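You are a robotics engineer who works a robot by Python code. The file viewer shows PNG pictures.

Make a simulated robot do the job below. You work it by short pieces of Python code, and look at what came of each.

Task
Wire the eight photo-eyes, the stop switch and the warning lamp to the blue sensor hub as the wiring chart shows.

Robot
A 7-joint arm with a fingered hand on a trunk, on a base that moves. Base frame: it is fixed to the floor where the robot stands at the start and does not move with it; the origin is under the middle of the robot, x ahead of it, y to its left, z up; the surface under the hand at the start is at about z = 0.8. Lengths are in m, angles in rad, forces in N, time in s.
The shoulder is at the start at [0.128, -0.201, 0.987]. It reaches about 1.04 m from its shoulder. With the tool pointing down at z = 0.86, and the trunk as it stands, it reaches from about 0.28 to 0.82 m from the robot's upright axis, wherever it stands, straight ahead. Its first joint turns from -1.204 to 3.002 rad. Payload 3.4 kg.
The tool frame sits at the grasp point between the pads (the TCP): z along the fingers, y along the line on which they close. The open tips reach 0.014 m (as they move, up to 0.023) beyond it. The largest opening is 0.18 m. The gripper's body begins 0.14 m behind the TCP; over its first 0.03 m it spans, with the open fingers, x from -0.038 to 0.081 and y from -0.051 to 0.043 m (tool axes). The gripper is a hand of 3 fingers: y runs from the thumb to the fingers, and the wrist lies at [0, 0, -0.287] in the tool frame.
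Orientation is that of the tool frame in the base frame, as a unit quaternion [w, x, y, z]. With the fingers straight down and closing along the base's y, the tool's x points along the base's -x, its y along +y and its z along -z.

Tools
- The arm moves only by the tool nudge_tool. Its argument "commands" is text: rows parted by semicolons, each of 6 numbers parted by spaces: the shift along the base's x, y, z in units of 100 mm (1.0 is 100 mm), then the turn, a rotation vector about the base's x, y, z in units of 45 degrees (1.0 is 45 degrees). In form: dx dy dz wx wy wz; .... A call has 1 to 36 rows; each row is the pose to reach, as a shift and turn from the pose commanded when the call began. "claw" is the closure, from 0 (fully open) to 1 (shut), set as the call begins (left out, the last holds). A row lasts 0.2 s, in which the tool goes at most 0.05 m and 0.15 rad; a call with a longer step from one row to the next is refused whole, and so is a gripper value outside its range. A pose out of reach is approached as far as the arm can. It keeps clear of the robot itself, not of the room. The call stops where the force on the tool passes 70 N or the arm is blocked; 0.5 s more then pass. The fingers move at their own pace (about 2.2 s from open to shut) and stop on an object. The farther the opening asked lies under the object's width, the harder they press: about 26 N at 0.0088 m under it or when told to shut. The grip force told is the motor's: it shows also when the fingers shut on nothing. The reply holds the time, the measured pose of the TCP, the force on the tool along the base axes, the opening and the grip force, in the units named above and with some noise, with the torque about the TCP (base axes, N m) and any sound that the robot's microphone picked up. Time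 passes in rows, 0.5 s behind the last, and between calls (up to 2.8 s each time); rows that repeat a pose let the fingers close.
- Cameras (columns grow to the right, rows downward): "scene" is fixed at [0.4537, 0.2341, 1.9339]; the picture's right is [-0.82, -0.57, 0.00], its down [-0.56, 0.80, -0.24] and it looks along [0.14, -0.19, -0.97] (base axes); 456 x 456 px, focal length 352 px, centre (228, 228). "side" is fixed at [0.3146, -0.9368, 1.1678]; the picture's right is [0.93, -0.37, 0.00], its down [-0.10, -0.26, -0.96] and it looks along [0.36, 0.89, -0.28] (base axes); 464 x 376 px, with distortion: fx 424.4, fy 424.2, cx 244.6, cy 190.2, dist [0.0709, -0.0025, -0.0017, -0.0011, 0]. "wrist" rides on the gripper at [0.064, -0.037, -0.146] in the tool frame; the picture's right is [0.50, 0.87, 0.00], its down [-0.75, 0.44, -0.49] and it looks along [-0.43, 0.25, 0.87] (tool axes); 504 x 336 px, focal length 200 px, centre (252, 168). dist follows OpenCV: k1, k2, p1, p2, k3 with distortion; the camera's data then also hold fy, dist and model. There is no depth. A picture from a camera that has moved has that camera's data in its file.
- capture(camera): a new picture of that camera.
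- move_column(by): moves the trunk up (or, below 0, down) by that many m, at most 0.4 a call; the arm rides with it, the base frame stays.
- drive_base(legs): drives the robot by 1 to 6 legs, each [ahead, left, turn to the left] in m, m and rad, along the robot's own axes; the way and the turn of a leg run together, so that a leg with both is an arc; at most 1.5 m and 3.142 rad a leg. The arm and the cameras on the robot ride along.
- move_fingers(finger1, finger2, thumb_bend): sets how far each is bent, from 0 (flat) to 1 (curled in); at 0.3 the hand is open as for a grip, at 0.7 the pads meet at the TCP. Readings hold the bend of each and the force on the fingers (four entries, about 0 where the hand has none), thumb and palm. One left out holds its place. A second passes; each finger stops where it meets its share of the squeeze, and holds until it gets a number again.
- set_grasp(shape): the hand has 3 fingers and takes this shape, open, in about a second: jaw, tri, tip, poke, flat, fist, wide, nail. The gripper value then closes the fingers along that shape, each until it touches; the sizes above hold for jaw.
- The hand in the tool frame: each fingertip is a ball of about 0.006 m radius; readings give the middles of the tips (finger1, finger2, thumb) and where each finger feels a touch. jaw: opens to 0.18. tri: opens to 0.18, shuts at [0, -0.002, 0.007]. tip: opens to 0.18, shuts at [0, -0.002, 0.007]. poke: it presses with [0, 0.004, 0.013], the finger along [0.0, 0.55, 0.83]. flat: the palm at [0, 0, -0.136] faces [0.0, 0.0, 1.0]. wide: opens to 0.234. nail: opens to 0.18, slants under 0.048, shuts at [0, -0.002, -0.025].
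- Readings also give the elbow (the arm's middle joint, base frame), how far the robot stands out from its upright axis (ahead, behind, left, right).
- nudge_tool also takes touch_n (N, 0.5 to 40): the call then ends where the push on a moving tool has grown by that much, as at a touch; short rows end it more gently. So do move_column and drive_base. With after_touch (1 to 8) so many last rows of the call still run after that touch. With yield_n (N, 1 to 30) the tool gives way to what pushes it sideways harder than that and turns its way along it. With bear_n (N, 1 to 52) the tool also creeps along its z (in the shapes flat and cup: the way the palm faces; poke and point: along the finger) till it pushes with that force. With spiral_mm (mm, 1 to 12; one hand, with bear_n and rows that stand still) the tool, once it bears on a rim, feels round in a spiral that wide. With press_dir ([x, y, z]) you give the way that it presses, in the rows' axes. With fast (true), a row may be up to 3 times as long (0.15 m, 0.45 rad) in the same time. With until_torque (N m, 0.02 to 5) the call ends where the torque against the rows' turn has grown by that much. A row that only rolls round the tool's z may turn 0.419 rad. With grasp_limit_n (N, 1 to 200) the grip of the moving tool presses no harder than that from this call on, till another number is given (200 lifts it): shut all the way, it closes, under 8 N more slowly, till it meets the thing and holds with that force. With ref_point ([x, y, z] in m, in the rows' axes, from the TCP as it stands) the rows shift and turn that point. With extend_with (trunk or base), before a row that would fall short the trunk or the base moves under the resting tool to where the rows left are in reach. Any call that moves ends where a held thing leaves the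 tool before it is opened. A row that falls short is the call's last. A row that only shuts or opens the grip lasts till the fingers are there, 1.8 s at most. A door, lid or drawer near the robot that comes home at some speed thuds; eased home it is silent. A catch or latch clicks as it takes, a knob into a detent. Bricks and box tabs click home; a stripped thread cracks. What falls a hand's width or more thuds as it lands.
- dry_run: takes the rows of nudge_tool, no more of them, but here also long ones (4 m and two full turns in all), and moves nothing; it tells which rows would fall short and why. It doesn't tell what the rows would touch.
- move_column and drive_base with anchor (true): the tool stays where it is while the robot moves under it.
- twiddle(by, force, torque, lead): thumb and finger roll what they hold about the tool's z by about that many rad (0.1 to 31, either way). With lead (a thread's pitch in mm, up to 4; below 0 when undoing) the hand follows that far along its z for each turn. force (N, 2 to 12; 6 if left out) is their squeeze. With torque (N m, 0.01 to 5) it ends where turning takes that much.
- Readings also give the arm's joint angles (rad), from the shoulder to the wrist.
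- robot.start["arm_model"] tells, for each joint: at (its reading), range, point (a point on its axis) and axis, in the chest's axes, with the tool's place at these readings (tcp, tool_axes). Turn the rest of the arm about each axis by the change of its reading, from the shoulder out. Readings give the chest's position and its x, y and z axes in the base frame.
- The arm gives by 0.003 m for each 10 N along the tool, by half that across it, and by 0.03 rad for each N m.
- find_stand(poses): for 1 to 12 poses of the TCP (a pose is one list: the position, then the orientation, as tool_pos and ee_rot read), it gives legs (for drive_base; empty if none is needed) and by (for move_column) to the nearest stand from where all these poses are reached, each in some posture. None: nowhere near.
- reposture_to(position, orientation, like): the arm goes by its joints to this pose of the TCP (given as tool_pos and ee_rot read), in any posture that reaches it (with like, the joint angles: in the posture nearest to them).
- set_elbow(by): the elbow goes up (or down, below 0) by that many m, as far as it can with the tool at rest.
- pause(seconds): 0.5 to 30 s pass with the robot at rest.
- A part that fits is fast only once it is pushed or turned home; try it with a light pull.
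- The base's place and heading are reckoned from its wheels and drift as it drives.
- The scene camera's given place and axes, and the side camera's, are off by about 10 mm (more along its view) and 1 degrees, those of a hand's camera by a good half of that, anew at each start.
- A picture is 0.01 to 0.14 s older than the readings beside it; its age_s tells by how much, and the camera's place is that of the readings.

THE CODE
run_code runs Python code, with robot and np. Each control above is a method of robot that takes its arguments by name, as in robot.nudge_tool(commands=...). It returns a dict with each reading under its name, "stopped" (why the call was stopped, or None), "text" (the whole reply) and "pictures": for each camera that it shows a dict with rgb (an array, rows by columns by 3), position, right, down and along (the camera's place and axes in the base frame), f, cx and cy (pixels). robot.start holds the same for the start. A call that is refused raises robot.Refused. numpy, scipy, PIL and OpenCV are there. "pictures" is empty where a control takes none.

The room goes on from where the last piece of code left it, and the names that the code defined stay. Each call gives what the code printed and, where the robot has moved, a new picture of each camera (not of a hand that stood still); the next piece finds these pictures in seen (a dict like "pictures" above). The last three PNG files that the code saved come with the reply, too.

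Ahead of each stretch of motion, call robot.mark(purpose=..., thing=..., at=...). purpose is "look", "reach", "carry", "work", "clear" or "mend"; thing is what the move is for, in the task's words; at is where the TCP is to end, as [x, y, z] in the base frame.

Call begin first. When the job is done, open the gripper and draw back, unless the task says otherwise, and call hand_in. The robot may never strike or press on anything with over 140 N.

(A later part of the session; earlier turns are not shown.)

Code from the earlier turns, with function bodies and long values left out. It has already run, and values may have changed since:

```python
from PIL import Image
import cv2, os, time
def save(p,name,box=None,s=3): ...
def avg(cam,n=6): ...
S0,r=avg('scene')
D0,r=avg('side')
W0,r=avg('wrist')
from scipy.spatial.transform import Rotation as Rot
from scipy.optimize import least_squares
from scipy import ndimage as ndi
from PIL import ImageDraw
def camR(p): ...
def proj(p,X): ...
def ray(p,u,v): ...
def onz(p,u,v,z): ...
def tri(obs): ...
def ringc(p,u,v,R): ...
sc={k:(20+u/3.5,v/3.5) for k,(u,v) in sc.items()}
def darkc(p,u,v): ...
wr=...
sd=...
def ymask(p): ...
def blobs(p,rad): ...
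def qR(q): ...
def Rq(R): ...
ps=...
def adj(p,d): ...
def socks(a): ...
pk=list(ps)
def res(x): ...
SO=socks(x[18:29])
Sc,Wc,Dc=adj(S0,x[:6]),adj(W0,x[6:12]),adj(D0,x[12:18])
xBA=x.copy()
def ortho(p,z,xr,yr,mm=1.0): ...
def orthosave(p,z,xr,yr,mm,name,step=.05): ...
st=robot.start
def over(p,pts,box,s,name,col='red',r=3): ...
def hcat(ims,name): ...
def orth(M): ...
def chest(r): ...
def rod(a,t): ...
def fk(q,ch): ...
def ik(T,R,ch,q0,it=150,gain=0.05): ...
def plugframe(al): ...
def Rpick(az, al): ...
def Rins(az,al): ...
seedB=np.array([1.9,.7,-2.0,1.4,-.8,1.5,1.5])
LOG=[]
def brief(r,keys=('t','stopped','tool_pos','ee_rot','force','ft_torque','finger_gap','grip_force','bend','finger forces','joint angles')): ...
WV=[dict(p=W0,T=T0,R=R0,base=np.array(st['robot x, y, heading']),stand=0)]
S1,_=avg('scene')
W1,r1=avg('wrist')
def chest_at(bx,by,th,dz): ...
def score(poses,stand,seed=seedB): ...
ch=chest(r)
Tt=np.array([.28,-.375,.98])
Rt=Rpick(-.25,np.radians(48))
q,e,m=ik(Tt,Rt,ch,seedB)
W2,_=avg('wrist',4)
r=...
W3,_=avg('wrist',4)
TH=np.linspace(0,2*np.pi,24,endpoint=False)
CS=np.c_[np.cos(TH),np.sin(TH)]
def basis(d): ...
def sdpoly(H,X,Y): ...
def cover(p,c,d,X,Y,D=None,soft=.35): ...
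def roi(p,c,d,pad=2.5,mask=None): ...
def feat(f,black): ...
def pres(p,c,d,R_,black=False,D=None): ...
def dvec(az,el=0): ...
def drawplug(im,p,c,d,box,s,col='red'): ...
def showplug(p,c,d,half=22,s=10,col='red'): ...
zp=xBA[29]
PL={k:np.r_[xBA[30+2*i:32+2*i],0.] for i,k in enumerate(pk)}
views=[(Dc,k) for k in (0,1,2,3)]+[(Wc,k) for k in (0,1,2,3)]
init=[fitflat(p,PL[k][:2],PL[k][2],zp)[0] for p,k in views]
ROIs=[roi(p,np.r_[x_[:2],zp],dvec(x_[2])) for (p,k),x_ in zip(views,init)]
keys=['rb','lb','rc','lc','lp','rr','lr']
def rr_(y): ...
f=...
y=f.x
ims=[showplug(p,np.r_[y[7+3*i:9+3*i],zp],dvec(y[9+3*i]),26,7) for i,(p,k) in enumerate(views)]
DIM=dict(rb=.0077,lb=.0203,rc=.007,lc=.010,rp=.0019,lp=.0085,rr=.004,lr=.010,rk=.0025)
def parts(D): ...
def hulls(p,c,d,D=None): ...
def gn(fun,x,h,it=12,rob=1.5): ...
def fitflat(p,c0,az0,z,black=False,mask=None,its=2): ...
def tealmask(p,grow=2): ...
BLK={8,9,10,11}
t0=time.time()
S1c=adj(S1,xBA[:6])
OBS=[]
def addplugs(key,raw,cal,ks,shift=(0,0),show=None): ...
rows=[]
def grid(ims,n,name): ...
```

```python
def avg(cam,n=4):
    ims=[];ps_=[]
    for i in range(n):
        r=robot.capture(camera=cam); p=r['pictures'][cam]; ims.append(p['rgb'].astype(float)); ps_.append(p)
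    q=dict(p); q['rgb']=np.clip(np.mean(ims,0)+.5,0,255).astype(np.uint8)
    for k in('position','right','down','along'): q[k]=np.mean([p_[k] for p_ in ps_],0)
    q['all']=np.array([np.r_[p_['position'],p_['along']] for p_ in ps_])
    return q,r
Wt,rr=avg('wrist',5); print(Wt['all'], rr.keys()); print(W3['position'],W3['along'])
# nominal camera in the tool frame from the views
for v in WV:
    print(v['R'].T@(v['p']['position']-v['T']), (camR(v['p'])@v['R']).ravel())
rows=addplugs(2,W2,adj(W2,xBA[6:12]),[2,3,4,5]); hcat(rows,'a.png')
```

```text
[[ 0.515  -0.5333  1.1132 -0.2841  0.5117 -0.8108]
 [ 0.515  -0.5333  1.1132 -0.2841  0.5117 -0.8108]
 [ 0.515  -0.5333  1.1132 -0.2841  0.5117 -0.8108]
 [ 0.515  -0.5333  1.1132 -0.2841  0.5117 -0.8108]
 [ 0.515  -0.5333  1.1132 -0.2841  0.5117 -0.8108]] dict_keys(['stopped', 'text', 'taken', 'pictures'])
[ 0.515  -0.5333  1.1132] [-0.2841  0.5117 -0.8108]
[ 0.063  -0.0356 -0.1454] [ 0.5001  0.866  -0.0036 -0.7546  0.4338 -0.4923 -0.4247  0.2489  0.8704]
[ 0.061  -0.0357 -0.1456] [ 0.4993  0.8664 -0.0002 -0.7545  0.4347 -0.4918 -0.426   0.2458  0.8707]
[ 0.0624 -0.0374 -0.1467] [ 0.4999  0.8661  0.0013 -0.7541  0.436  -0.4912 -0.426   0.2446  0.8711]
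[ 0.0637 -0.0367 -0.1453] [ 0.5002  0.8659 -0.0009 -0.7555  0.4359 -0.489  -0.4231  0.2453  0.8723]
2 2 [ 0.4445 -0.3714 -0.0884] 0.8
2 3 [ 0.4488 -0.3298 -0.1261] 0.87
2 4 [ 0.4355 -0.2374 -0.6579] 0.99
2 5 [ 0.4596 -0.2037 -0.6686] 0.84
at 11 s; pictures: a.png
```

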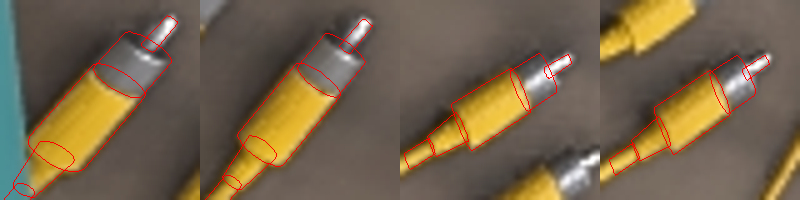

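```python
def standT(s):  # reckoned frame -> world frame; s=(dx,dy,dth) about (0.6,-0.1)
    Rz=Rot.from_euler('z',s[2]).as_matrix(); c=np.array([.6,-.1,0]); return Rz, c+np.array([s[0],s[1],0])-Rz@c
def toworld(p,s):
    Rz,t=standT(s); q=dict(p); q['position']=Rz@p['position']+t
    for k in('right','down','along'): q[k]=Rz@p[k]
    return q
bad={('D',6),('D',7),(3,8),(3,9)}
OB=[(k,pt,uv,{'S':.25,'D':.25}.get(k,.25)) for k,raw,pt,uv,az in OBS if (k,pt) not in bad and not(k=='S' and pt not in BLK)]
OB+=[('S',k,np.array(ps[k]),.6) for k in ps]
OB+=[('S',k,np.array(v),.15) for k,v in sc.items()]+[('D',k,np.array(v),.3) for k,v in sd.items()]+[(0,k,np.array(v),.25) for k,v in wr.items()]
w1={'H':(113,782),'G':(211,836),'F':(302,888),'E':(389,935),'LAMP':(470,982),'5':(546,1042),'10':(582,1001),'4':(594,1066),'9':(630,1027),'3':(638,1092),'8':(675,1054),'2':(682,1116),'7':(720,1079),'1':(724,1139),'6':(763,1104),'STOP':(805,1167),'D':(867,1203),'C':(926,1236),'B':(983,1268),'A':(1036,1298)}
OB+=[(1,k,np.array([130+u/5,v/5]),.35) for k,(u,v) in w1.items()]
NST=1
def unpack(x):
    return dict(S=x[:6],W=x[6:12],D=x[12:18],so=x[18:29],zp=x[29],pl=x[30:70].reshape(20,2),st=np.r_[np.zeros(3),x[70:]].reshape(-1,3))
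EXTRA=[]
def res2(x,info=False):
    u=unpack(x); so=socks(u['so']); cams={'S':adj(S0,u['S']),'D':adj(D0,u['D'])}
    for i,v in enumerate(WV): cams[i]=toworld(adj(v['p'],u['W']),u['st'][v['stand']])
    r=[]
    for k in cams:
        o=[b for b in OB if b[0]==k]
        if not o: continue
        X=np.array([so[b[1]] if isinstance(b[1],str) else np.r_[u['pl'][b[1]],u['zp']] for b in o])
        e=(proj(cams[k],X)-np.array([b[2] for b in o])); r.append((e/np.array([b[3] for b in o])[:,None]).ravel())
        if info: print(k,len(o),'rms px',np.sqrt((e**2).mean()).round(2),'worst',o[np.abs(e).max(1).argmax()][1],np.abs(e).max().round(2))
    r+=[u['S']/[.006,.006,.012,.01,.01,.01],u['W']/[.0035,.0035,.006,.006,.006,.006],u['D']/[.006,.006,.012,.01,.01,.01],(u['st'][1:]/[.01,.01,.02]).ravel()]
    r+=[np.atleast_1d(f_(u)) for f_ in EXTRA]
    return np.concatenate(r)
def solveBA(x0):
    global xB,U,SO,Sc,Dc,zp
    f=least_squares(res2,x0,loss='soft_l1',x_scale=.002); xB=f.x; U=unpack(xB); SO=socks(U['so']); Sc=adj(S0,U['S']); Dc=adj(D0,U['D']); zp=U['zp']
    sg=unpack(np.sqrt(np.diag(np.linalg.inv(f.jac.T@f.jac)))); res2(xB,True)
    for k in('S','W','D','so','zp','st'): print(k,np.round(U[k],4),'\n   +-',np.round(sg[k],4))
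solveBA(np.r_[xBA[:30],np.ravel([PL[k][:2] for k in range(20)]),np.zeros(3)])
for k in range(20):
    azs=[az for kk,raw,pt,uv,az in OBS if pt==k and (kk,pt) not in bad and kk!='S'] or [az for kk,raw,pt,uv,az in OBS if pt==k]
    PL[k]=np.r_[U['pl'][k],np.median(azs)]
print(np.array([PL[k] for k in range(20)]))
```

```text
S 40 rms px 0.26 worst 15 0.84
D 20 rms px 0.13 worst 2 0.34
0 26 rms px 0.17 worst H 0.52
1 36 rms px 0.19 worst STOP 0.57
2 4 rms px 0.15 worst 2 0.34
3 8 rms px 0.1 worst 4 0.16
S [ 0.0032  0.0001 -0.0174 -0.0048 -0.0057 -0.0019] 
   +- [0.0047 0.0038 0.003  0.0032 0.0037 0.0028]
W [-0.0008  0.0016 -0.0037 -0.0065 -0.0077  0.0171] 
   +- [0.0023 0.0029 0.0006 0.0012 0.0016 0.002 ]
D [ 0.0038  0.0061  0.0162  0.0001  0.0132 -0.0008] 
   +- [0.0023 0.0026 0.0033 0.0013 0.0029 0.0027]
so [ 0.8211 -0.0315 -0.0896  0.8691  0.8687  0.0698  0.1649  0.044   0.0142 -0.0338 -0.0003] 
   +- [0.0023 0.0032 0.0025 0.0017 0.0017 0.0002 0.0005 0.0001 0.0003 0.0003 0.0003]
zp 0.809 
   +- 0.0019
st [[ 0.      0.      0.    ]
 [-0.0001  0.0016  0.0025]] 
   +- [[0.     0.     0.    ]
 [0.0008 0.0007 0.002 ]]
[[ 0.4083 -0.4521 -0.4145]
 [ 0.4242 -0.4132 -0.4007]
 [ 0.4456 -0.3665 -0.124 ]
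 [ 0.4493 -0.3242 -0.1261]
 [ 0.4353 -0.2301 -0.635 ]
 [ 0.4595 -0.1956 -0.6513]
 [ 0.4132 -0.1391 -0.0243]
 [ 0.4117 -0.097  -0.0385]
 [ 0.5212 -0.0682  0.1346]
 [ 0.5105 -0.0277  0.1517]
 [ 0.4456  0.0173 -0.0978]
 [ 0.4471  0.059  -0.1216]
 [ 0.4362  0.1121 -0.1461]
 [ 0.4395  0.1547 -0.1711]
 [ 0.44    0.2096 -0.2524]
 [ 0.4467  0.2511 -0.2731]
 [ 0.5191  0.2975 -0.0319]
 [ 0.5207  0.3398 -0.087 ]
 [ 0.4805  0.4051  0.3531]
 [ 0.4642  0.4441  0.3702]]
at 11 s; pictures: none, as the robot has not moved
```

```python
be=np.arcsin(.4912)
RCN=np.array([[.5,.8660254,0],[-.8660254*np.cos(be),.5*np.cos(be),-np.sin(be)],[-.8660254*np.sin(be),.5*np.sin(be),np.cos(be)]]); PCN=np.array([.0637,-.0368,-.146])
STAND=1
def tool_from(p):
    R=orth(camR(p).T@RCN); return p['position']-R@PCN,R
def cur():
    p=robot.capture(camera='wrist')['pictures']['wrist']; return tool_from(p)
def w2r(X,R=None):
    Rz,t=standT(U['st'][STAND]); X=Rz.T@(np.array(X)-t); return X if R is None else (X,Rz.T@R)
def r2w(X,R=None):
    Rz,t=standT(U['st'][STAND]); X=Rz@np.array(X)+t; return X if R is None else (X,Rz@R)
def wcal(p): return toworld(adj(p,U['W']),U['st'][STAND])
from scipy.interpolate import PchipInterpolator
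def plan(T0_,R0_,wps,vmax=.035,wmax=.12,hold=0,minrows=1):
    # smooth path through waypoints (reckoned frame); returns rows of (shift, rotvec)
    K=[np.zeros(6)]+[np.r_[T-T0_,Rot.from_matrix(R@R0_.T).as_rotvec()] for T,R in wps]; K=np.array(K)
    seg=np.maximum(np.linalg.norm(np.diff(K[:,:3],axis=0),axis=1)/vmax,np.linalg.norm(np.diff(K[:,3:],axis=0),axis=1)/wmax)+1e-6
    s=np.r_[0,np.cumsum(seg)]; f=PchipInterpolator(s,K)
    n=max(minrows,int(np.ceil(s[-1]+(1.5 if s[-1]>1 else 0))))
    while True:
        w=np.minimum(1,np.minimum(np.arange(1,n+1),np.arange(n,0,-1))/2.5); rows=f(np.cumsum(w)/w.sum()*s[-1])
        dd=np.diff(np.r_[np.zeros((1,6)),rows],axis=0)
        if np.linalg.norm(dd[:,:3],axis=1).max()<min(.048,vmax*1.3) and np.linalg.norm(dd[:,3:],axis=1).max()<min(.145,wmax*1.3): break
        n+=1
    return np.r_[rows,np.repeat(rows[-1:],hold,0)]
def txt(rows): return '; '.join(' '.join('%.4f'%v for v in np.r_[w[:3]*10,w[3:]/(np.pi/4)]) for w in rows)
def nudge(rows,**kw):
    r=robot.nudge_tool(commands=txt(np.atleast_2d(rows)),**kw); LOG.append(r); return r
def go(wps,dry=False,vmax=.035,wmax=.12,hold=0,minrows=1,**kw):
    T,R=cur(); rows=plan(T,R,[w2r(*w) for w in wps],vmax,wmax,hold,minrows)
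    if dry: d=robot.dry_run(commands=txt(rows)); print(len(rows),d['text']); return d
    r=nudge(rows,**kw); T,R=r2w(*cur())
    print('rows',len(rows),'miss mm',np.round((T-wps[-1][0])*1000,1),'deg',np.round(np.degrees(Rot.from_matrix(R@wps[-1][1].T).as_rotvec()),2)); return r
AL=np.radians(32); GD,GN=.003,.011
def pickpose(c,az,up=0,al=None):
    R=Rpick(az,AL if al is None else al); return np.array(c)-GD*dvec(az)+[0,0,GN+up],R
c=np.r_[PL[0][:2],zp]
wp=[pickpose(c,PL[0][2],.04)]
d=go(wp,dry=True)
robot.mark(purpose='reach',thing='plug of the yellow lead for photo-eye H',at=pickpose(c,PL[0][2])[0].tolist())
r=go(wp,claw=.85,minrows=10); print(r['text'])
```

```text
6 every row is in reach
fingertips at the last pose, as now bent (base frame): [[0.358, -0.433, 0.937], [0.462, -0.388, 0.816], [0.395, -0.54, 0.815]]
rows 10 miss mm [ 1.1 -0.7 -0.6] deg [ 0.14 -0.23 -0.01]
t: 13.6
tool_pos: [0.4111, -0.4558, 0.8593]
ee_rot: [-0.429, -0.048, 0.875, 0.22]
force: [0.0, -0.2, 0.5]
ft_torque: [-0.01, -0.03, -0.02]
finger_gap: 0.0253
grip_force: 0.1
shape: jaw
bend: [0.66, 0.66, 0.65]
finger forces: [0.1, 0.0, 0.0, 0.1, 0.1, 0.0]
fingertips: [[0.0141, 0.0075, 0.0063], [-0.0146, 0.0079, 0.0063], [0.0, -0.0168, 0.0065]]
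joint angles: [1.473, 1.283, -2.117, 1.508, -1.021, 1.761, 1.555]
elbow: [0.3467, -0.6455, 1.2147]
joints allow a turn about the tool's z of: [1.396, -4.538]
trunk travel left (down, up): [-0.353, 0.19]
robot x, y, heading: [0.1807, -0.0799, -0.003]
stands out: [0.508, 0.287, 0.268, 0.638]
chest position: [0.1951, -0.0883, 1.2459]
chest axes: [[0.9993, 0.0015, -0.037], [-0.0012, 1.0, 0.0061], [0.037, -0.006, 0.9993]]
at 14 s; pictures: scene, wrist, side
```

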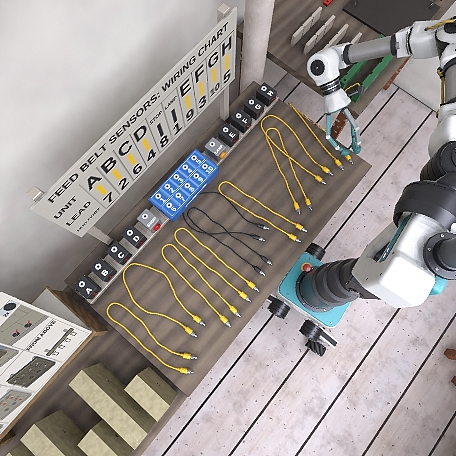

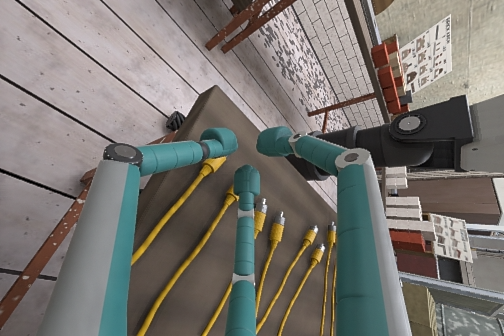

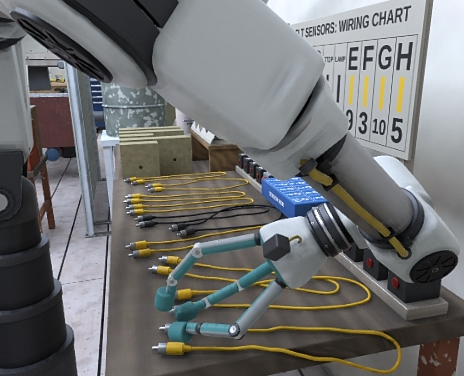

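```python
W4,_=avg('wrist',5); D4,_=avg('side',5); T,R=tool_from(W4)
tips=[r2w(T+R@np.array(t)) for t in r['fingertips']]+[r2w(T)]
over(wcal(W4),tips,(185,110,315,225),11,'a.png')
over(adj(D4,U['D']),tips,(140,215,330,365),7.5,'b.png')
print(T,r['tool_pos'])
```

```text
[ 0.4114 -0.4552  0.8594] [0.4111, -0.4558, 0.8593]
at 14 s; pictures: a.png, b.png
```

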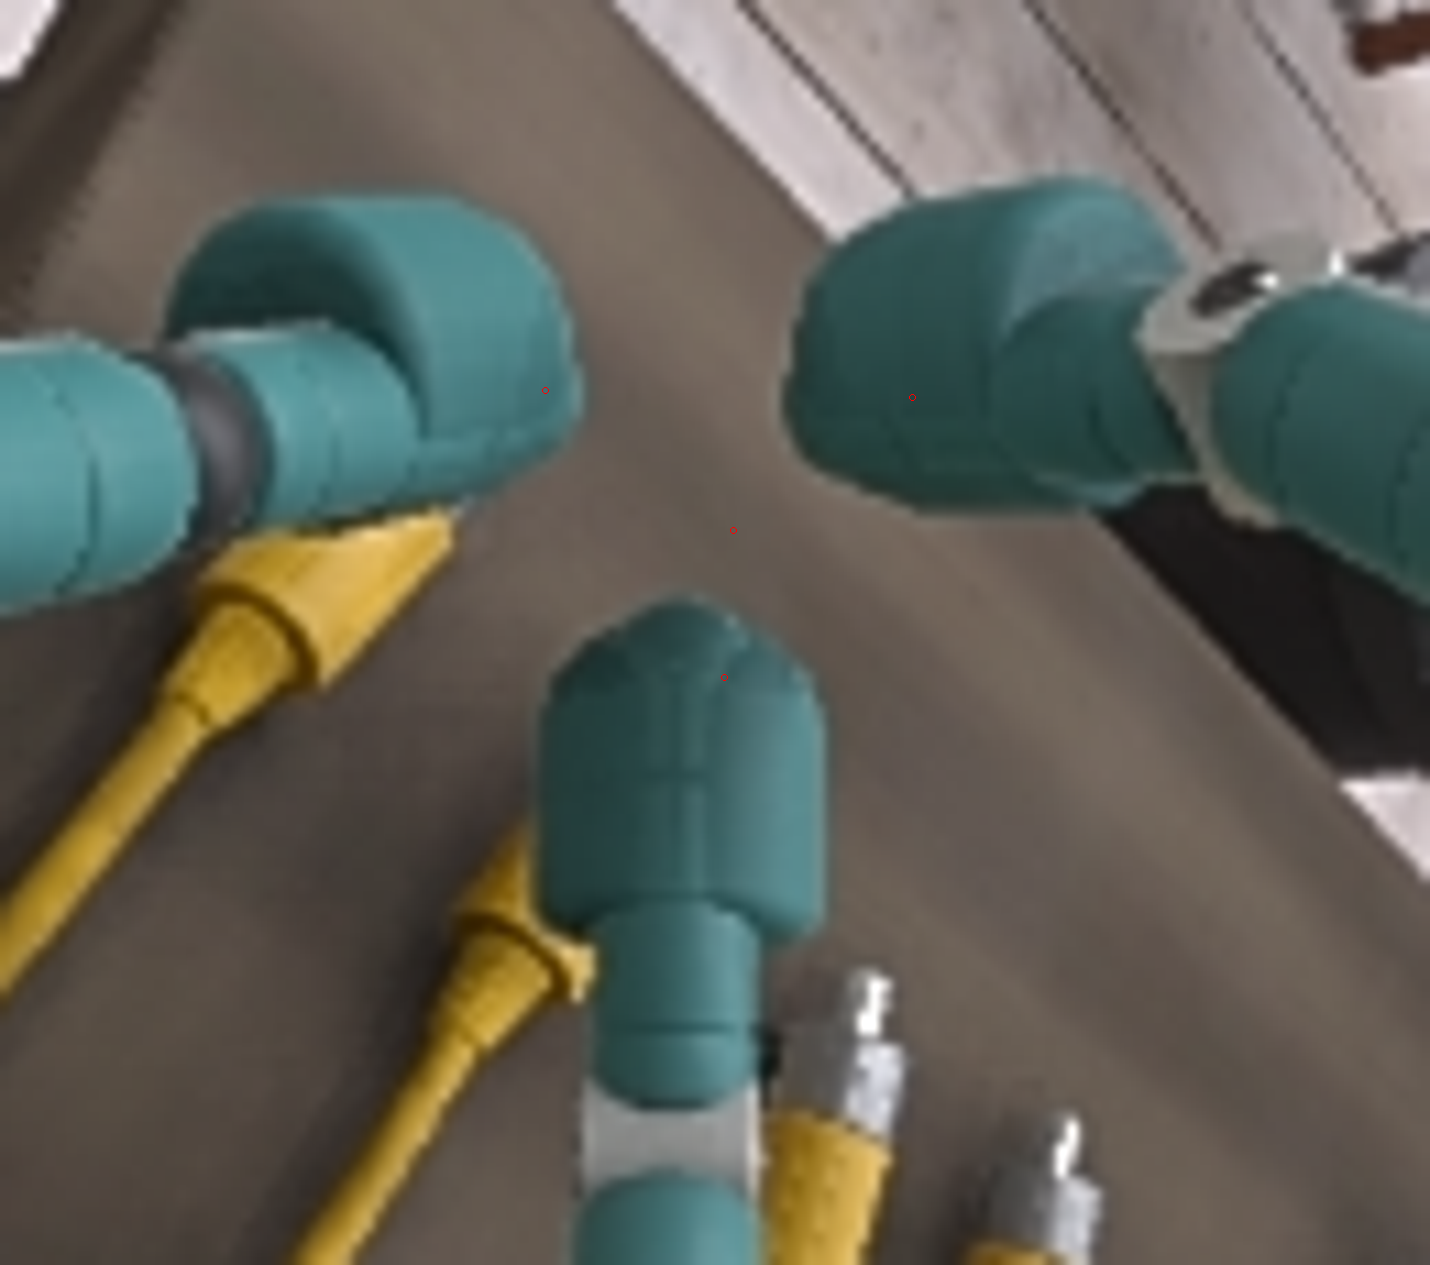

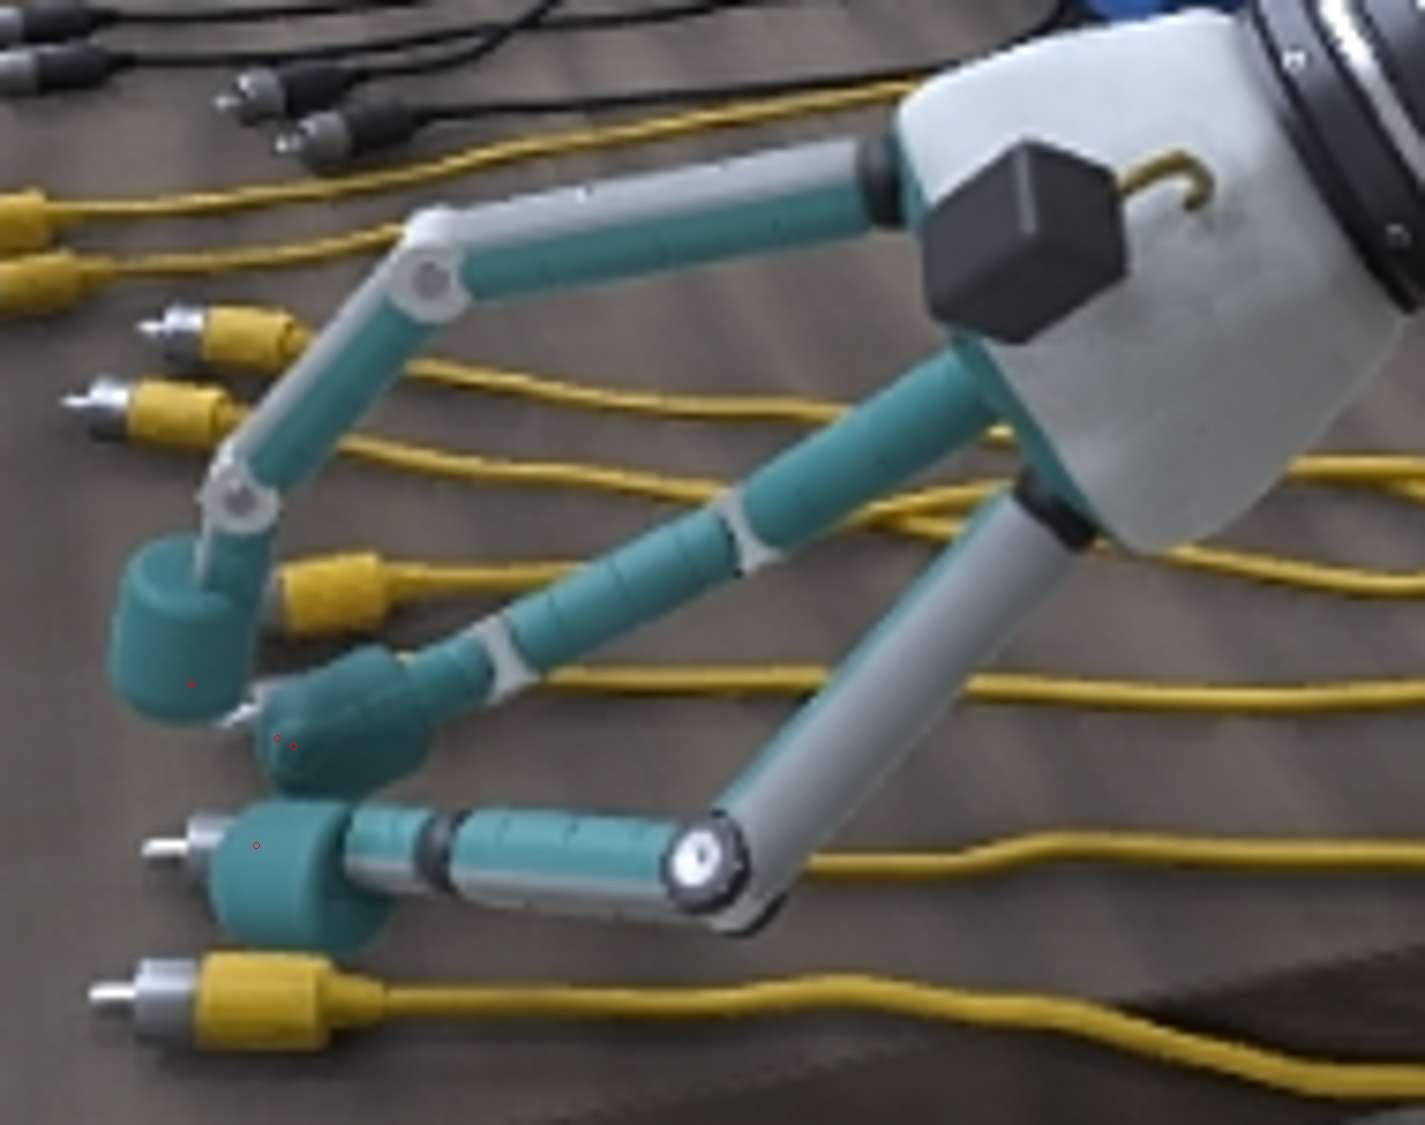

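```python
def camtool(dW=None):
    p=dict(position=PCN.copy(),right=RCN[0],down=RCN[1],along=RCN[2],f=W0['f'],cx=252.,cy=168.); return adj(p,U['W'] if dW is None else dW)
tp=np.array(r['fingertips'])
def fingercon(u):
    c=camtool(u['W']); uv=proj(c,tp); uo=proj(c,np.array(st['fingertips']))
    return np.r_[(uv[1]-[185+683/11,110+679/11])/[.3,.8],((uv[0]+uv[2])/2-[185+685/11,110+395/11])/[.3,.8],(uo[1,0]-(215+259/8))/.5]
EXTRA[:]=[fingercon]
WV.append(dict(p=W4,T=np.array(r['tool_pos']),R=qR(r['ee_rot']),stand=1))
n0=len(OBS); ims=addplugs(4,W4,wcal(W4),[3,4,5]); OB+=[(k,pt,uv,.3) for k,raw,pt,uv,az in OBS[n0:]]
solveBA(xB); print(fingercon(U))
T,R=r2w(*tool_from(W4)); Dk=adj(D4,U['D'])
def onplane(p,uv,X0,nrm):
    d=ray(p,*uv); return p['position']+d*((X0-p['position'])@nrm)/(d@nrm)
rh=np.array([.8660254,.5,0]); th_=np.array([.5,-.8660254,0])
for nm,uv,off in (('PIP',(430,281),.009),('DIP',(240,495),.007),('MCP',(885,180),0),('heel top',(130,560),0),('front out',(115,680),0),('front',(190,722),0),('ridge back',(262,610),0)):
    X=R.T@(onplane(Dk,(140+uv[0]/7.5,215+uv[1]/7.5),T+R@th_*off,R@th_)-T); print(nm,round(X@rh,4),round(X[2],4))
tips=[T+R@np.array(t) for t in r['fingertips']]
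over(Dk,tips,(145,270,225,350),14,'a.png')
```

```text
4 3 [ 0.4493 -0.3274 -0.1464] 0.97
4 4 [ 0.4354 -0.2332 -0.6576] 1.16
4 5 [ 0.4593 -0.1985 -0.6793] 1.16
S 40 rms px 0.26 worst 15 0.73
D 20 rms px 0.13 worst 2 0.34
0 26 rms px 0.17 worst H 0.48
1 36 rms px 0.19 worst STOP 0.55
2 4 rms px 0.16 worst 2 0.38
3 8 rms px 0.18 worst 7 0.38
4 3 rms px 0.18 worst 3 0.33
S [ 0.0017  0.0014 -0.0166 -0.004  -0.0066 -0.0031] 
   +- [0.004  0.0035 0.0023 0.003  0.0034 0.0023]
W [ 0.0028  0.0015 -0.0028 -0.0067 -0.006   0.0155] 
   +- [0.0003 0.0005 0.0004 0.0011 0.0014 0.0015]
D [ 0.001   0.0058  0.018   0.0006  0.012  -0.0025] 
   +- [0.0018 0.0012 0.0015 0.0012 0.0024 0.0024]
so [ 0.8201 -0.0298 -0.0911  0.8682  0.8679  0.0698  0.1647  0.0439  0.0141 -0.0338 -0.0003] 
   +- [0.0015 0.001  0.0021 0.0009 0.0008 0.0002 0.0004 0.0001 0.0003 0.0003 0.0003]
zp 0.8086 
   +- 0.0009
st [[0.     0.     0.    ]
 [0.0003 0.0016 0.0037]] 
   +- [[0.     0.     0.    ]
 [0.0006 0.0006 0.0021]]
[ 0.3142  0.028   0.0236 -0.1076  0.467 ]
PIP 0.0603 -0.0696
DIP 0.0447 -0.0217
MCP 0.0344 -0.1373
heel top 0.0421 0.004
front out 0.0253 0.0191
front 0.0123 0.013
ridge back 0.0232 -0.0093
at 14 s; pictures: a.png
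```

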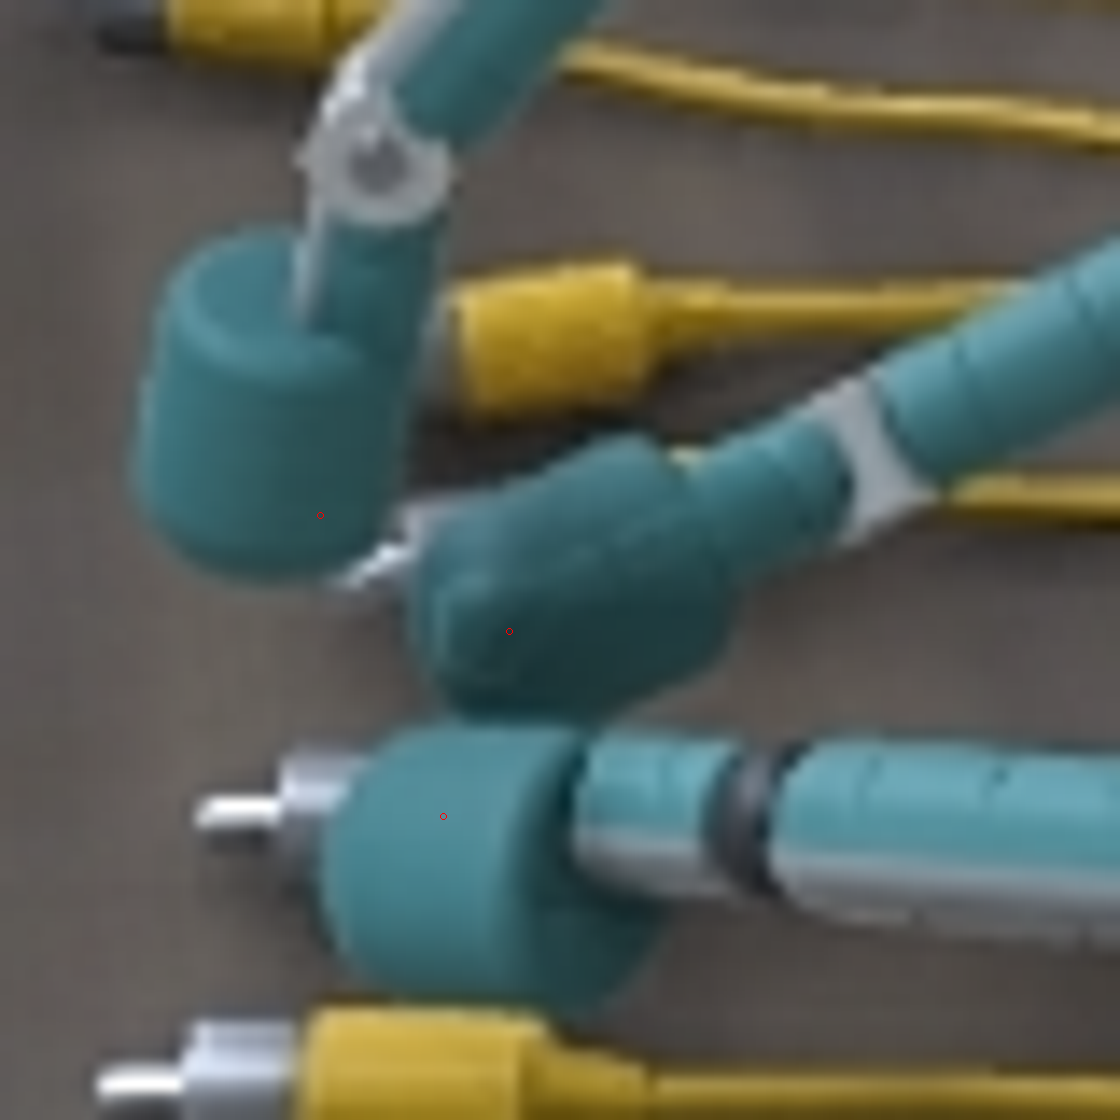

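```python
for k in range(20): PL[k][:2]=U['pl'][k]
c=np.r_[PL[0][:2],zp]; az=-.41; GD=.005; GN=.008
r=go([pickpose(c,az,.025),pickpose(c,az,0)],claw=.82,vmax=.005,touch_n=2.0); print(r['text'])
W5,_=avg('wrist',3); D5,_=avg('side',3); T,R=r2w(*tool_from(W5)); print(T)
tips=[T+R@np.array(t) for t in r['fingertips']]
over(wcal(W5),tips,(185,110,315,225),10,'a.png')
over(adj(D5,U['D']),tips,(140,285,260,375),10,'b.png')
```

```text
rows 11 miss mm [-1.3  0.4  3.6] deg [-0.2   0.15 -0.24]
t: 16.5
tool_pos: [0.4071, -0.4518, 0.8203]
ee_rot: [-0.434, -0.047, 0.873, 0.217]
force: [-0.3, 0.2, 1.7]
ft_torque: [0.01, -0.02, 0.01]
finger_gap: 0.0319
grip_force: 0.1
shape: jaw
bend: [0.63, 0.63, 0.63]
finger forces: [0.0, 0.0, 0.0, 0.1, 0.9, 0.0]
fingertips: [[0.0205, 0.0113, 0.0068], [-0.0187, 0.0105, 0.0074], [-0.0002, -0.0229, 0.0078]]
touch: [-, -, [-0.0039, -0.0241, 0.0148]]
joint angles: [1.407, 1.22, -2.154, 1.445, -1.005, 1.686, 1.508]
elbow: [0.3638, -0.6333, 1.1956]
joints allow a turn about the tool's z of: [1.571, -4.538]
trunk travel left (down, up): [-0.354, 0.188]
robot x, y, heading: [0.1807, -0.0799, -0.003]
stands out: [0.507, 0.287, 0.268, 0.632]
chest position: [0.1955, -0.0884, 1.248]
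chest axes: [[0.9993, 0.0015, -0.0363], [-0.0013, 1.0, 0.0059], [0.0363, -0.0058, 0.9993]]
stopped in row 11: the force on the tool changed by as much as was asked; the commanded pose now lies on the row's line, as far along as the tool got
[ 0.41   -0.4511  0.8202]
at 17 s; pictures: scene, wrist, side, a.png, b.png
```

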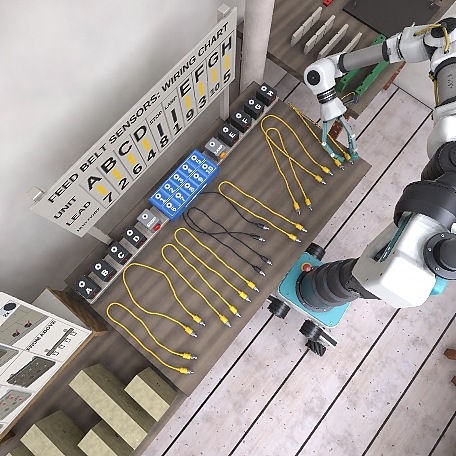

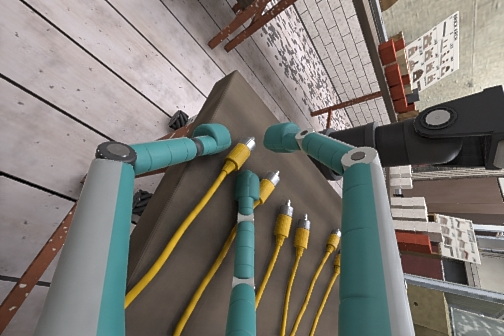

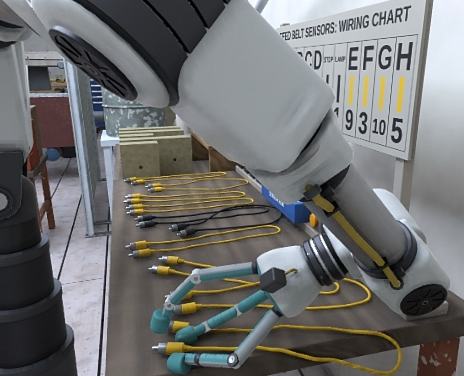

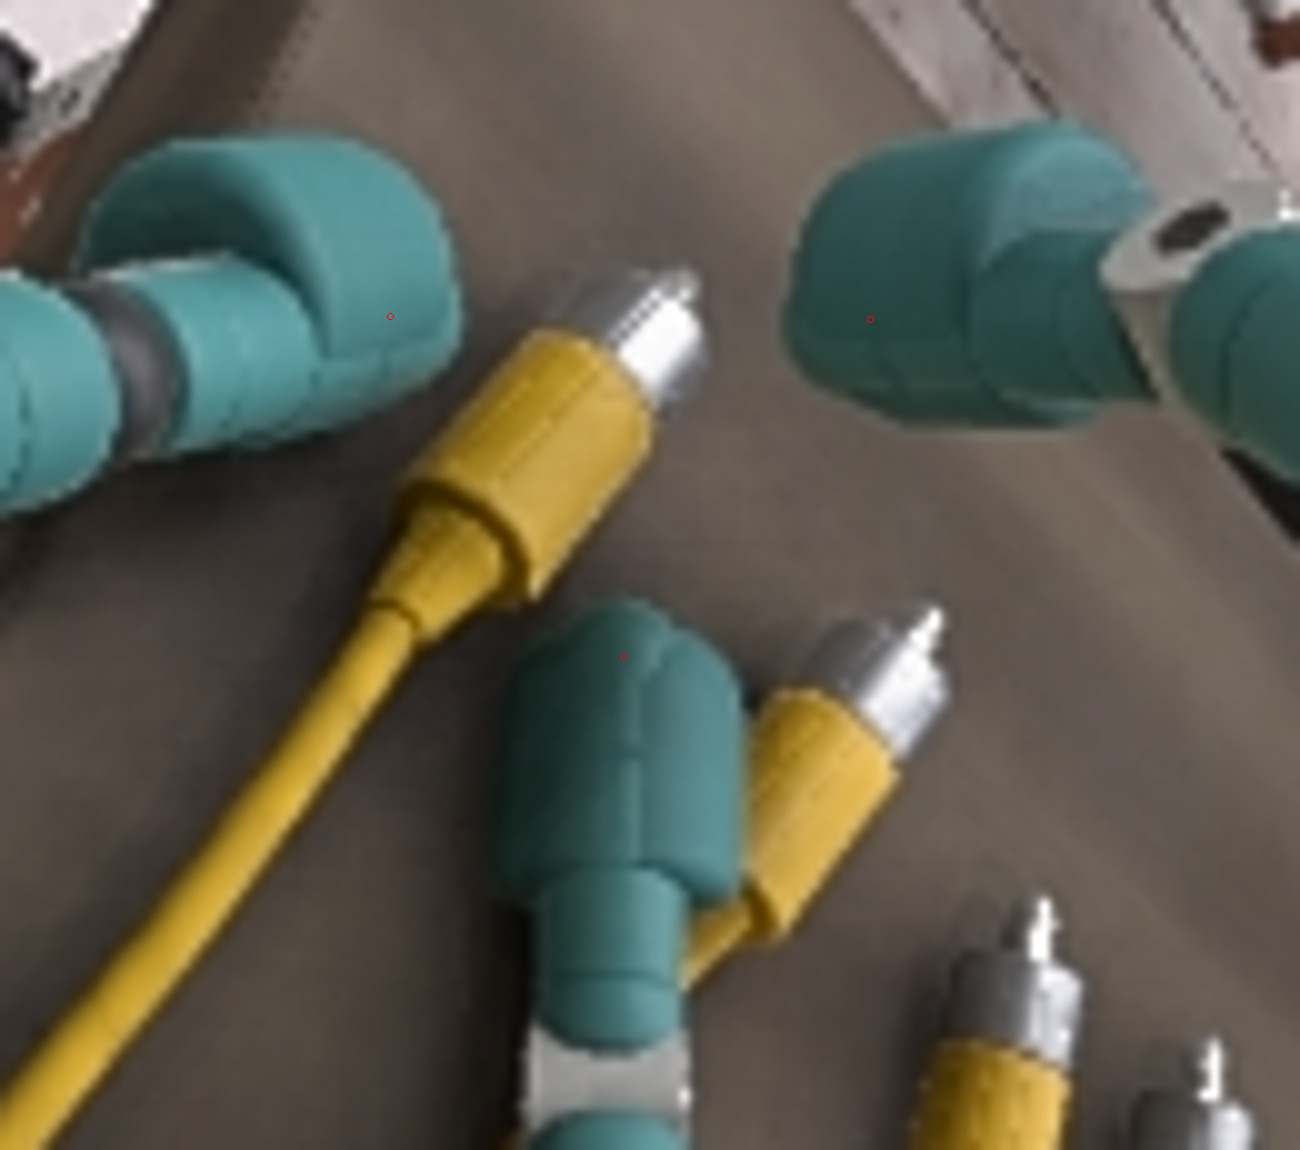

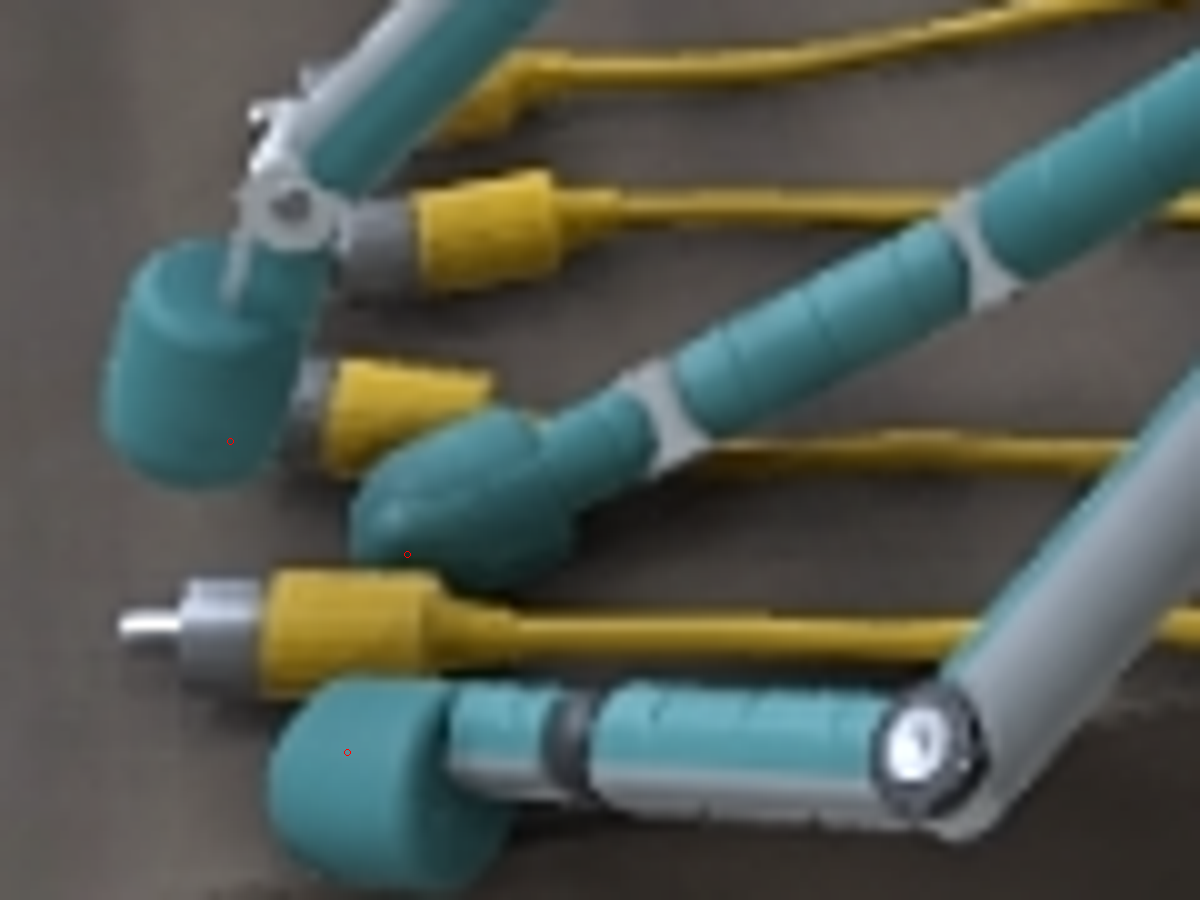

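```python
rows=np.zeros((4,6)); rows[:,2]=[-.0003,-.0008,-.0012,-.0012]
r=nudge(rows,claw=.94); print(r['text'])
def look(r,n=3,box=(185,110,315,225),sbox=None):
    global Wn,Dn
    Wn,_=avg('wrist',n); T,R=r2w(*tool_from(Wn)); tips=[T+R@np.array(t) for t in r['fingertips']]
    over(wcal(Wn),tips,box,9,'a.png')
    if sbox:
        Dn,_=avg('side',n); over(adj(Dn,U['D']),tips,sbox,1100/(sbox[2]-sbox[0]),'b.png')
    return T,R
print(look(r,sbox=(140,285,260,375)))
```

```text
t: 18.0
tool_pos: [0.4073, -0.4522, 0.8202]
ee_rot: [-0.435, -0.045, 0.872, 0.218]
force: [0.6, 0.4, 4.6]
ft_torque: [0.07, 0.0, 0.0]
finger_gap: 0.0108
grip_force: 5.5
shape: jaw
bend: [0.72, 0.7, 0.67]
finger forces: [0.0, 6.4, 0.1, 0.0, 0.1, 0.0]
fingertips: [[0.0036, -0.0004, 0.0036], [-0.0022, 0.0076, 0.0044], [-0.0003, -0.01, 0.0067]]
touch: [-, [-0.0016, 0.0048, 0.0099], -]
joint angles: [1.405, 1.22, -2.154, 1.442, -1.004, 1.688, 1.506]
elbow: [0.3638, -0.6333, 1.1956]
joints allow a turn about the tool's z of: [1.571, -4.538]
trunk travel left (down, up): [-0.354, 0.188]
robot x, y, heading: [0.1807, -0.08, -0.003]
stands out: [0.507, 0.287, 0.268, 0.631]
chest position: [0.1954, -0.0883, 1.2481]
chest axes: [[0.9993, 0.0014, -0.0361], [-0.0012, 1.0, 0.0058], [0.0362, -0.0058, 0.9993]]
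(array([ 0.4108, -0.4512,  0.8209]), array([[-0.6176,  0.1064, -0.7793],
       [-0.2725,  0.9005,  0.3389],
       [ 0.7378,  0.4216, -0.5272]]))
at 18 s; pictures: scene, wrist, side, a.png, b.png
```

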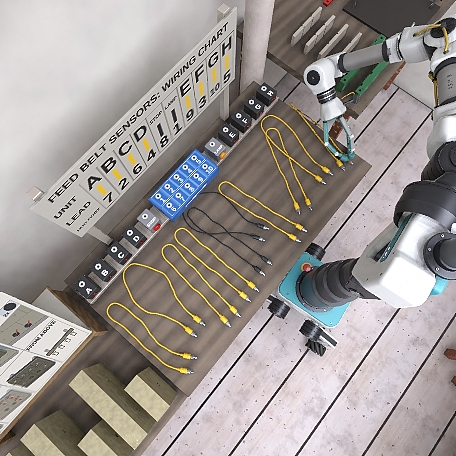

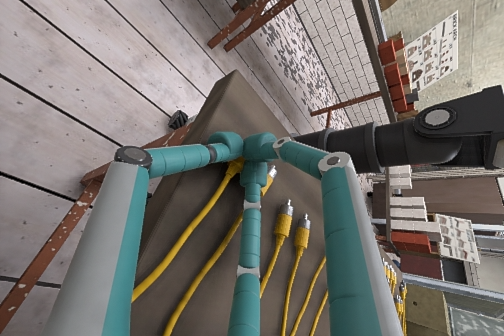

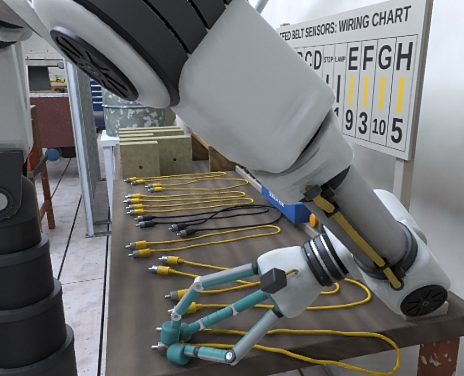

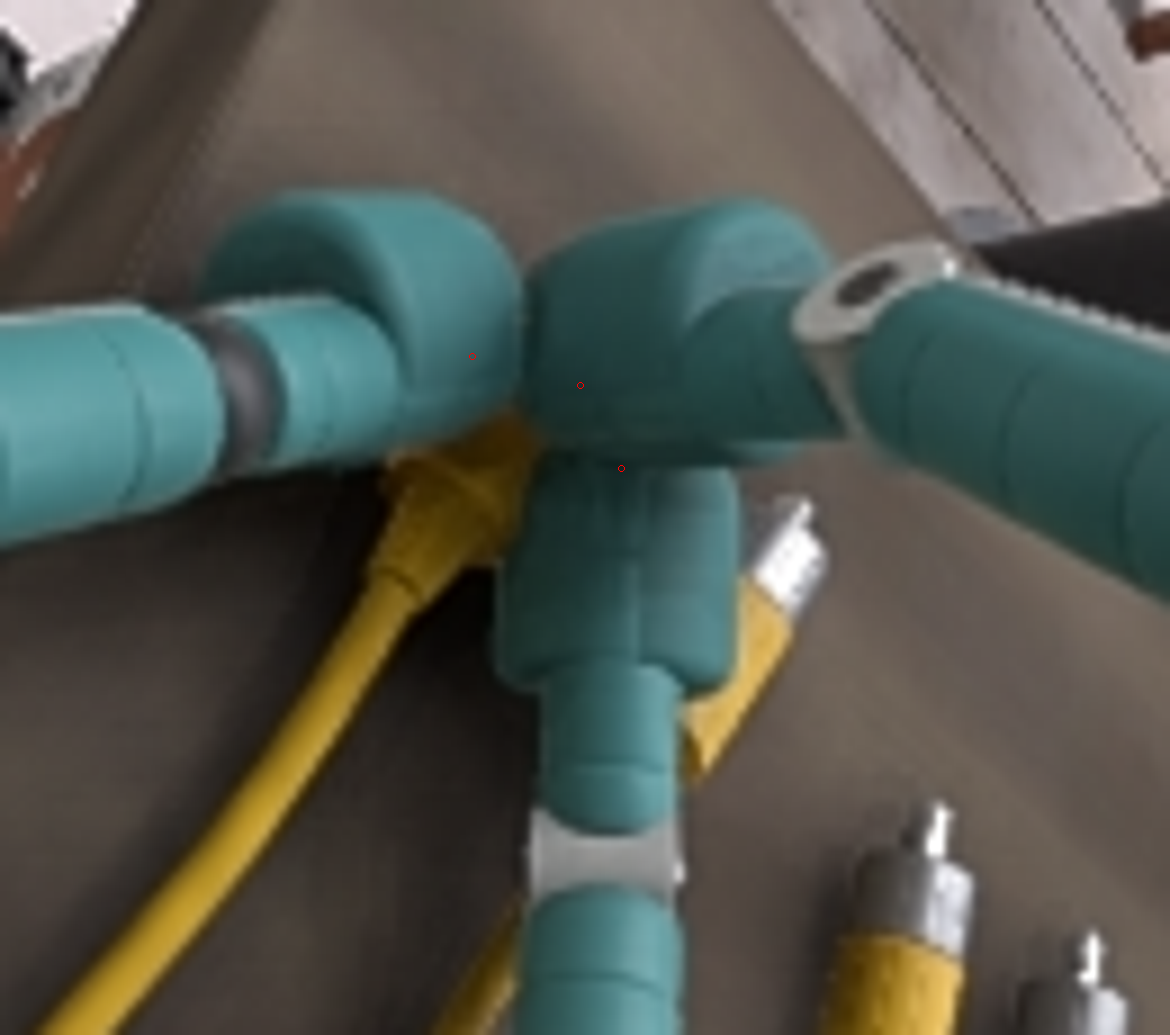

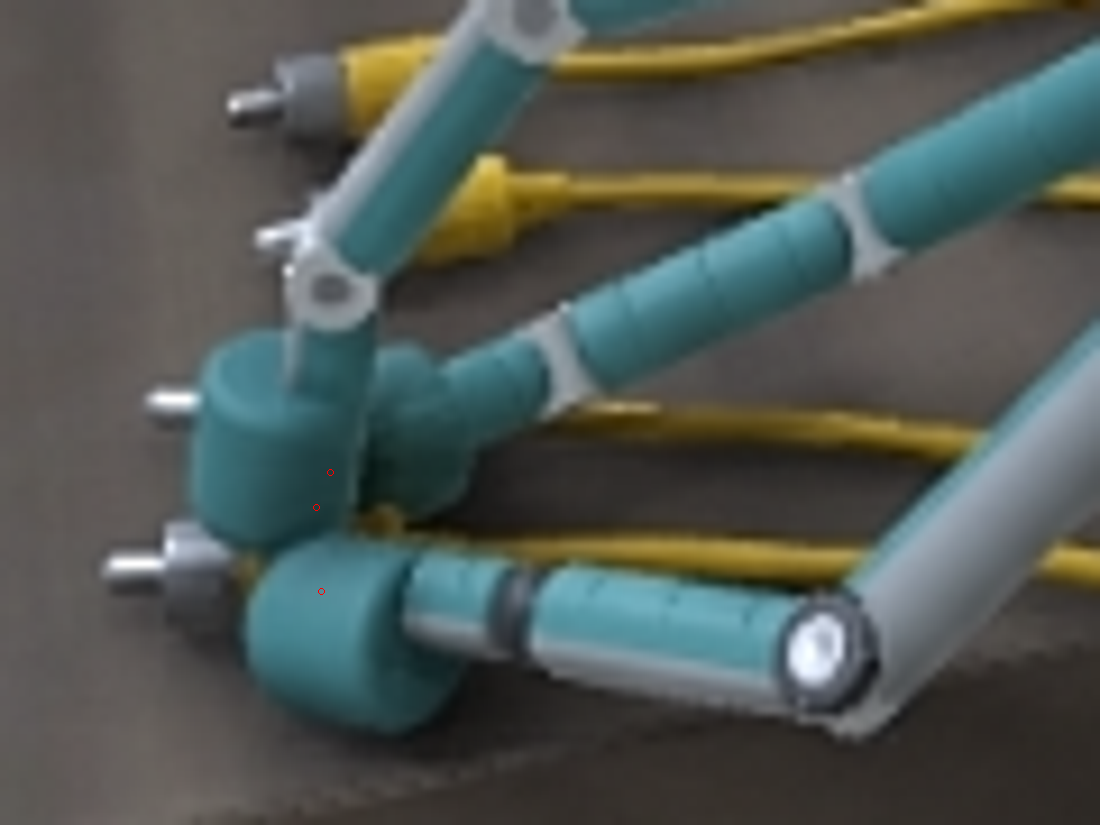

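```python
def fit3(views,c0,d0,black=False,its=2,prior=None):
    # views: list of (calibrated picture, mask); free 3D pose
    c=np.array(c0,float); d=np.array(d0,float)
    for it in range(its):
        u,v=basis(d); Rs=[roi(p,c,d,mask=m) for p,m in views]
        def fun(y):
            dd=d+u*y[3]+v*y[4]; dd/=np.linalg.norm(dd)
            o=[pres(p,c+y[:3],dd,R_,black) for (p,m),R_ in zip(views,Rs)]
            if prior: o.append(prior(c+y[:3],dd))
            return np.concatenate(o)
        y,r_=gn(fun,np.zeros(5),[5e-5]*3+[3e-3]*2,it=20); c=c+y[:3]; d=d+u*y[3]+v*y[4]; d/=np.linalg.norm(d)
    return c,d,np.sqrt(np.mean(r_**2))
PF=plugframe(AL)
Wa=wcal(W5); Da=adj(D5,U['D']); T,R=r2w(*tool_from(W5))
c,d,e=fit3([(Wa,tealmask(W5)),(Da,tealmask(D5))],np.r_[PL[0][:2],zp],dvec(-.41)); print(c,d,e,'in hand (g,n,d)',PF.T@R.T@(c-T),PF.T@R.T@d)
c1,d1,e=fit3([(Wa,tealmask(W5))],c,d); print(c1,d1,e,'in hand',PF.T@R.T@(c1-T))
ims=[showplug(Wa,c,d,30,8),showplug(Da,c,d,30,8)]
T,R=r2w(*tool_from(Wn))
ims+=[showplug(wcal(Wn),c,d,30,8),showplug(adj(Dn,U['D']),c,d,30,8)]
grid(ims,2,'a.png')
for rr_ in LOG[-2:]: print(np.array(rr_['fingertips'])@PF, [PF.T@np.array(t) for t in rr_['touch'] if not isinstance(t,str) and t is not None])
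r=robot.pause(seconds=.5); print(r['text'])
```

```text
[ 0.4077 -0.4524  0.8089] [-0.902   0.4237 -0.0828] 1.2804258165553664 in hand (g,n,d) [-0.002   0.0113  0.0016] [0.0252 0.0837 0.9962]
[ 0.4073 -0.4513  0.8071] [-0.9343  0.306   0.1828] 0.9947381004214944 in hand [-0.0012  0.0131  0.0024]
[[-0.0005 -0.0162  0.0182]
 [ 0.0184  0.0132  0.0005]
 [-0.0197  0.014   0.0005]] [array([-0.0189,  0.0209,  0.0044])]
[[-0.0021 -0.0006  0.0046]
 [ 0.0077  0.0007  0.0047]
 [-0.0085  0.008   0.0029]] [array([0.005 , 0.0044, 0.0089])]
t: 18.8
tool_pos: [0.4095, -0.4515, 0.8202]
ee_rot: [-0.435, -0.046, 0.872, 0.219]
force: [1.1, 0.6, 4.7]
mean force: [1.38, -0.18, 4.72]
ft_torque: [0.03, -0.01, -0.01]
finger_gap: 0.007
grip_force: 1.6
shape: jaw
bend: [0.71, 0.7, 0.68]
finger forces: [0.0, 6.1, 0.0, 0.0, 1.4, 0.0]
fingertips: [[0.0034, 0.0003, 0.0062], [-0.0018, 0.0091, 0.0056], [0.0001, -0.0103, 0.007]]
touch: [-, [-0.0004, 0.0046, 0.0107], [-0.0016, -0.0058, 0.0074]]
joint angles: [1.405, 1.218, -2.152, 1.44, -1.002, 1.688, 1.504]
elbow: [0.3628, -0.6325, 1.1972]
trunk travel left (down, up): [-0.354, 0.188]
robot x, y, heading: [0.1807, -0.0799, -0.003]
stands out: [0.508, 0.287, 0.268, 0.631]
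chest position: [0.1956, -0.0881, 1.2481]
chest axes: [[0.9993, 0.0015, -0.0363], [-0.0013, 1.0, 0.0056], [0.0363, -0.0056, 0.9993]]
at 19 s; pictures: scene, wrist, side, a.png
```

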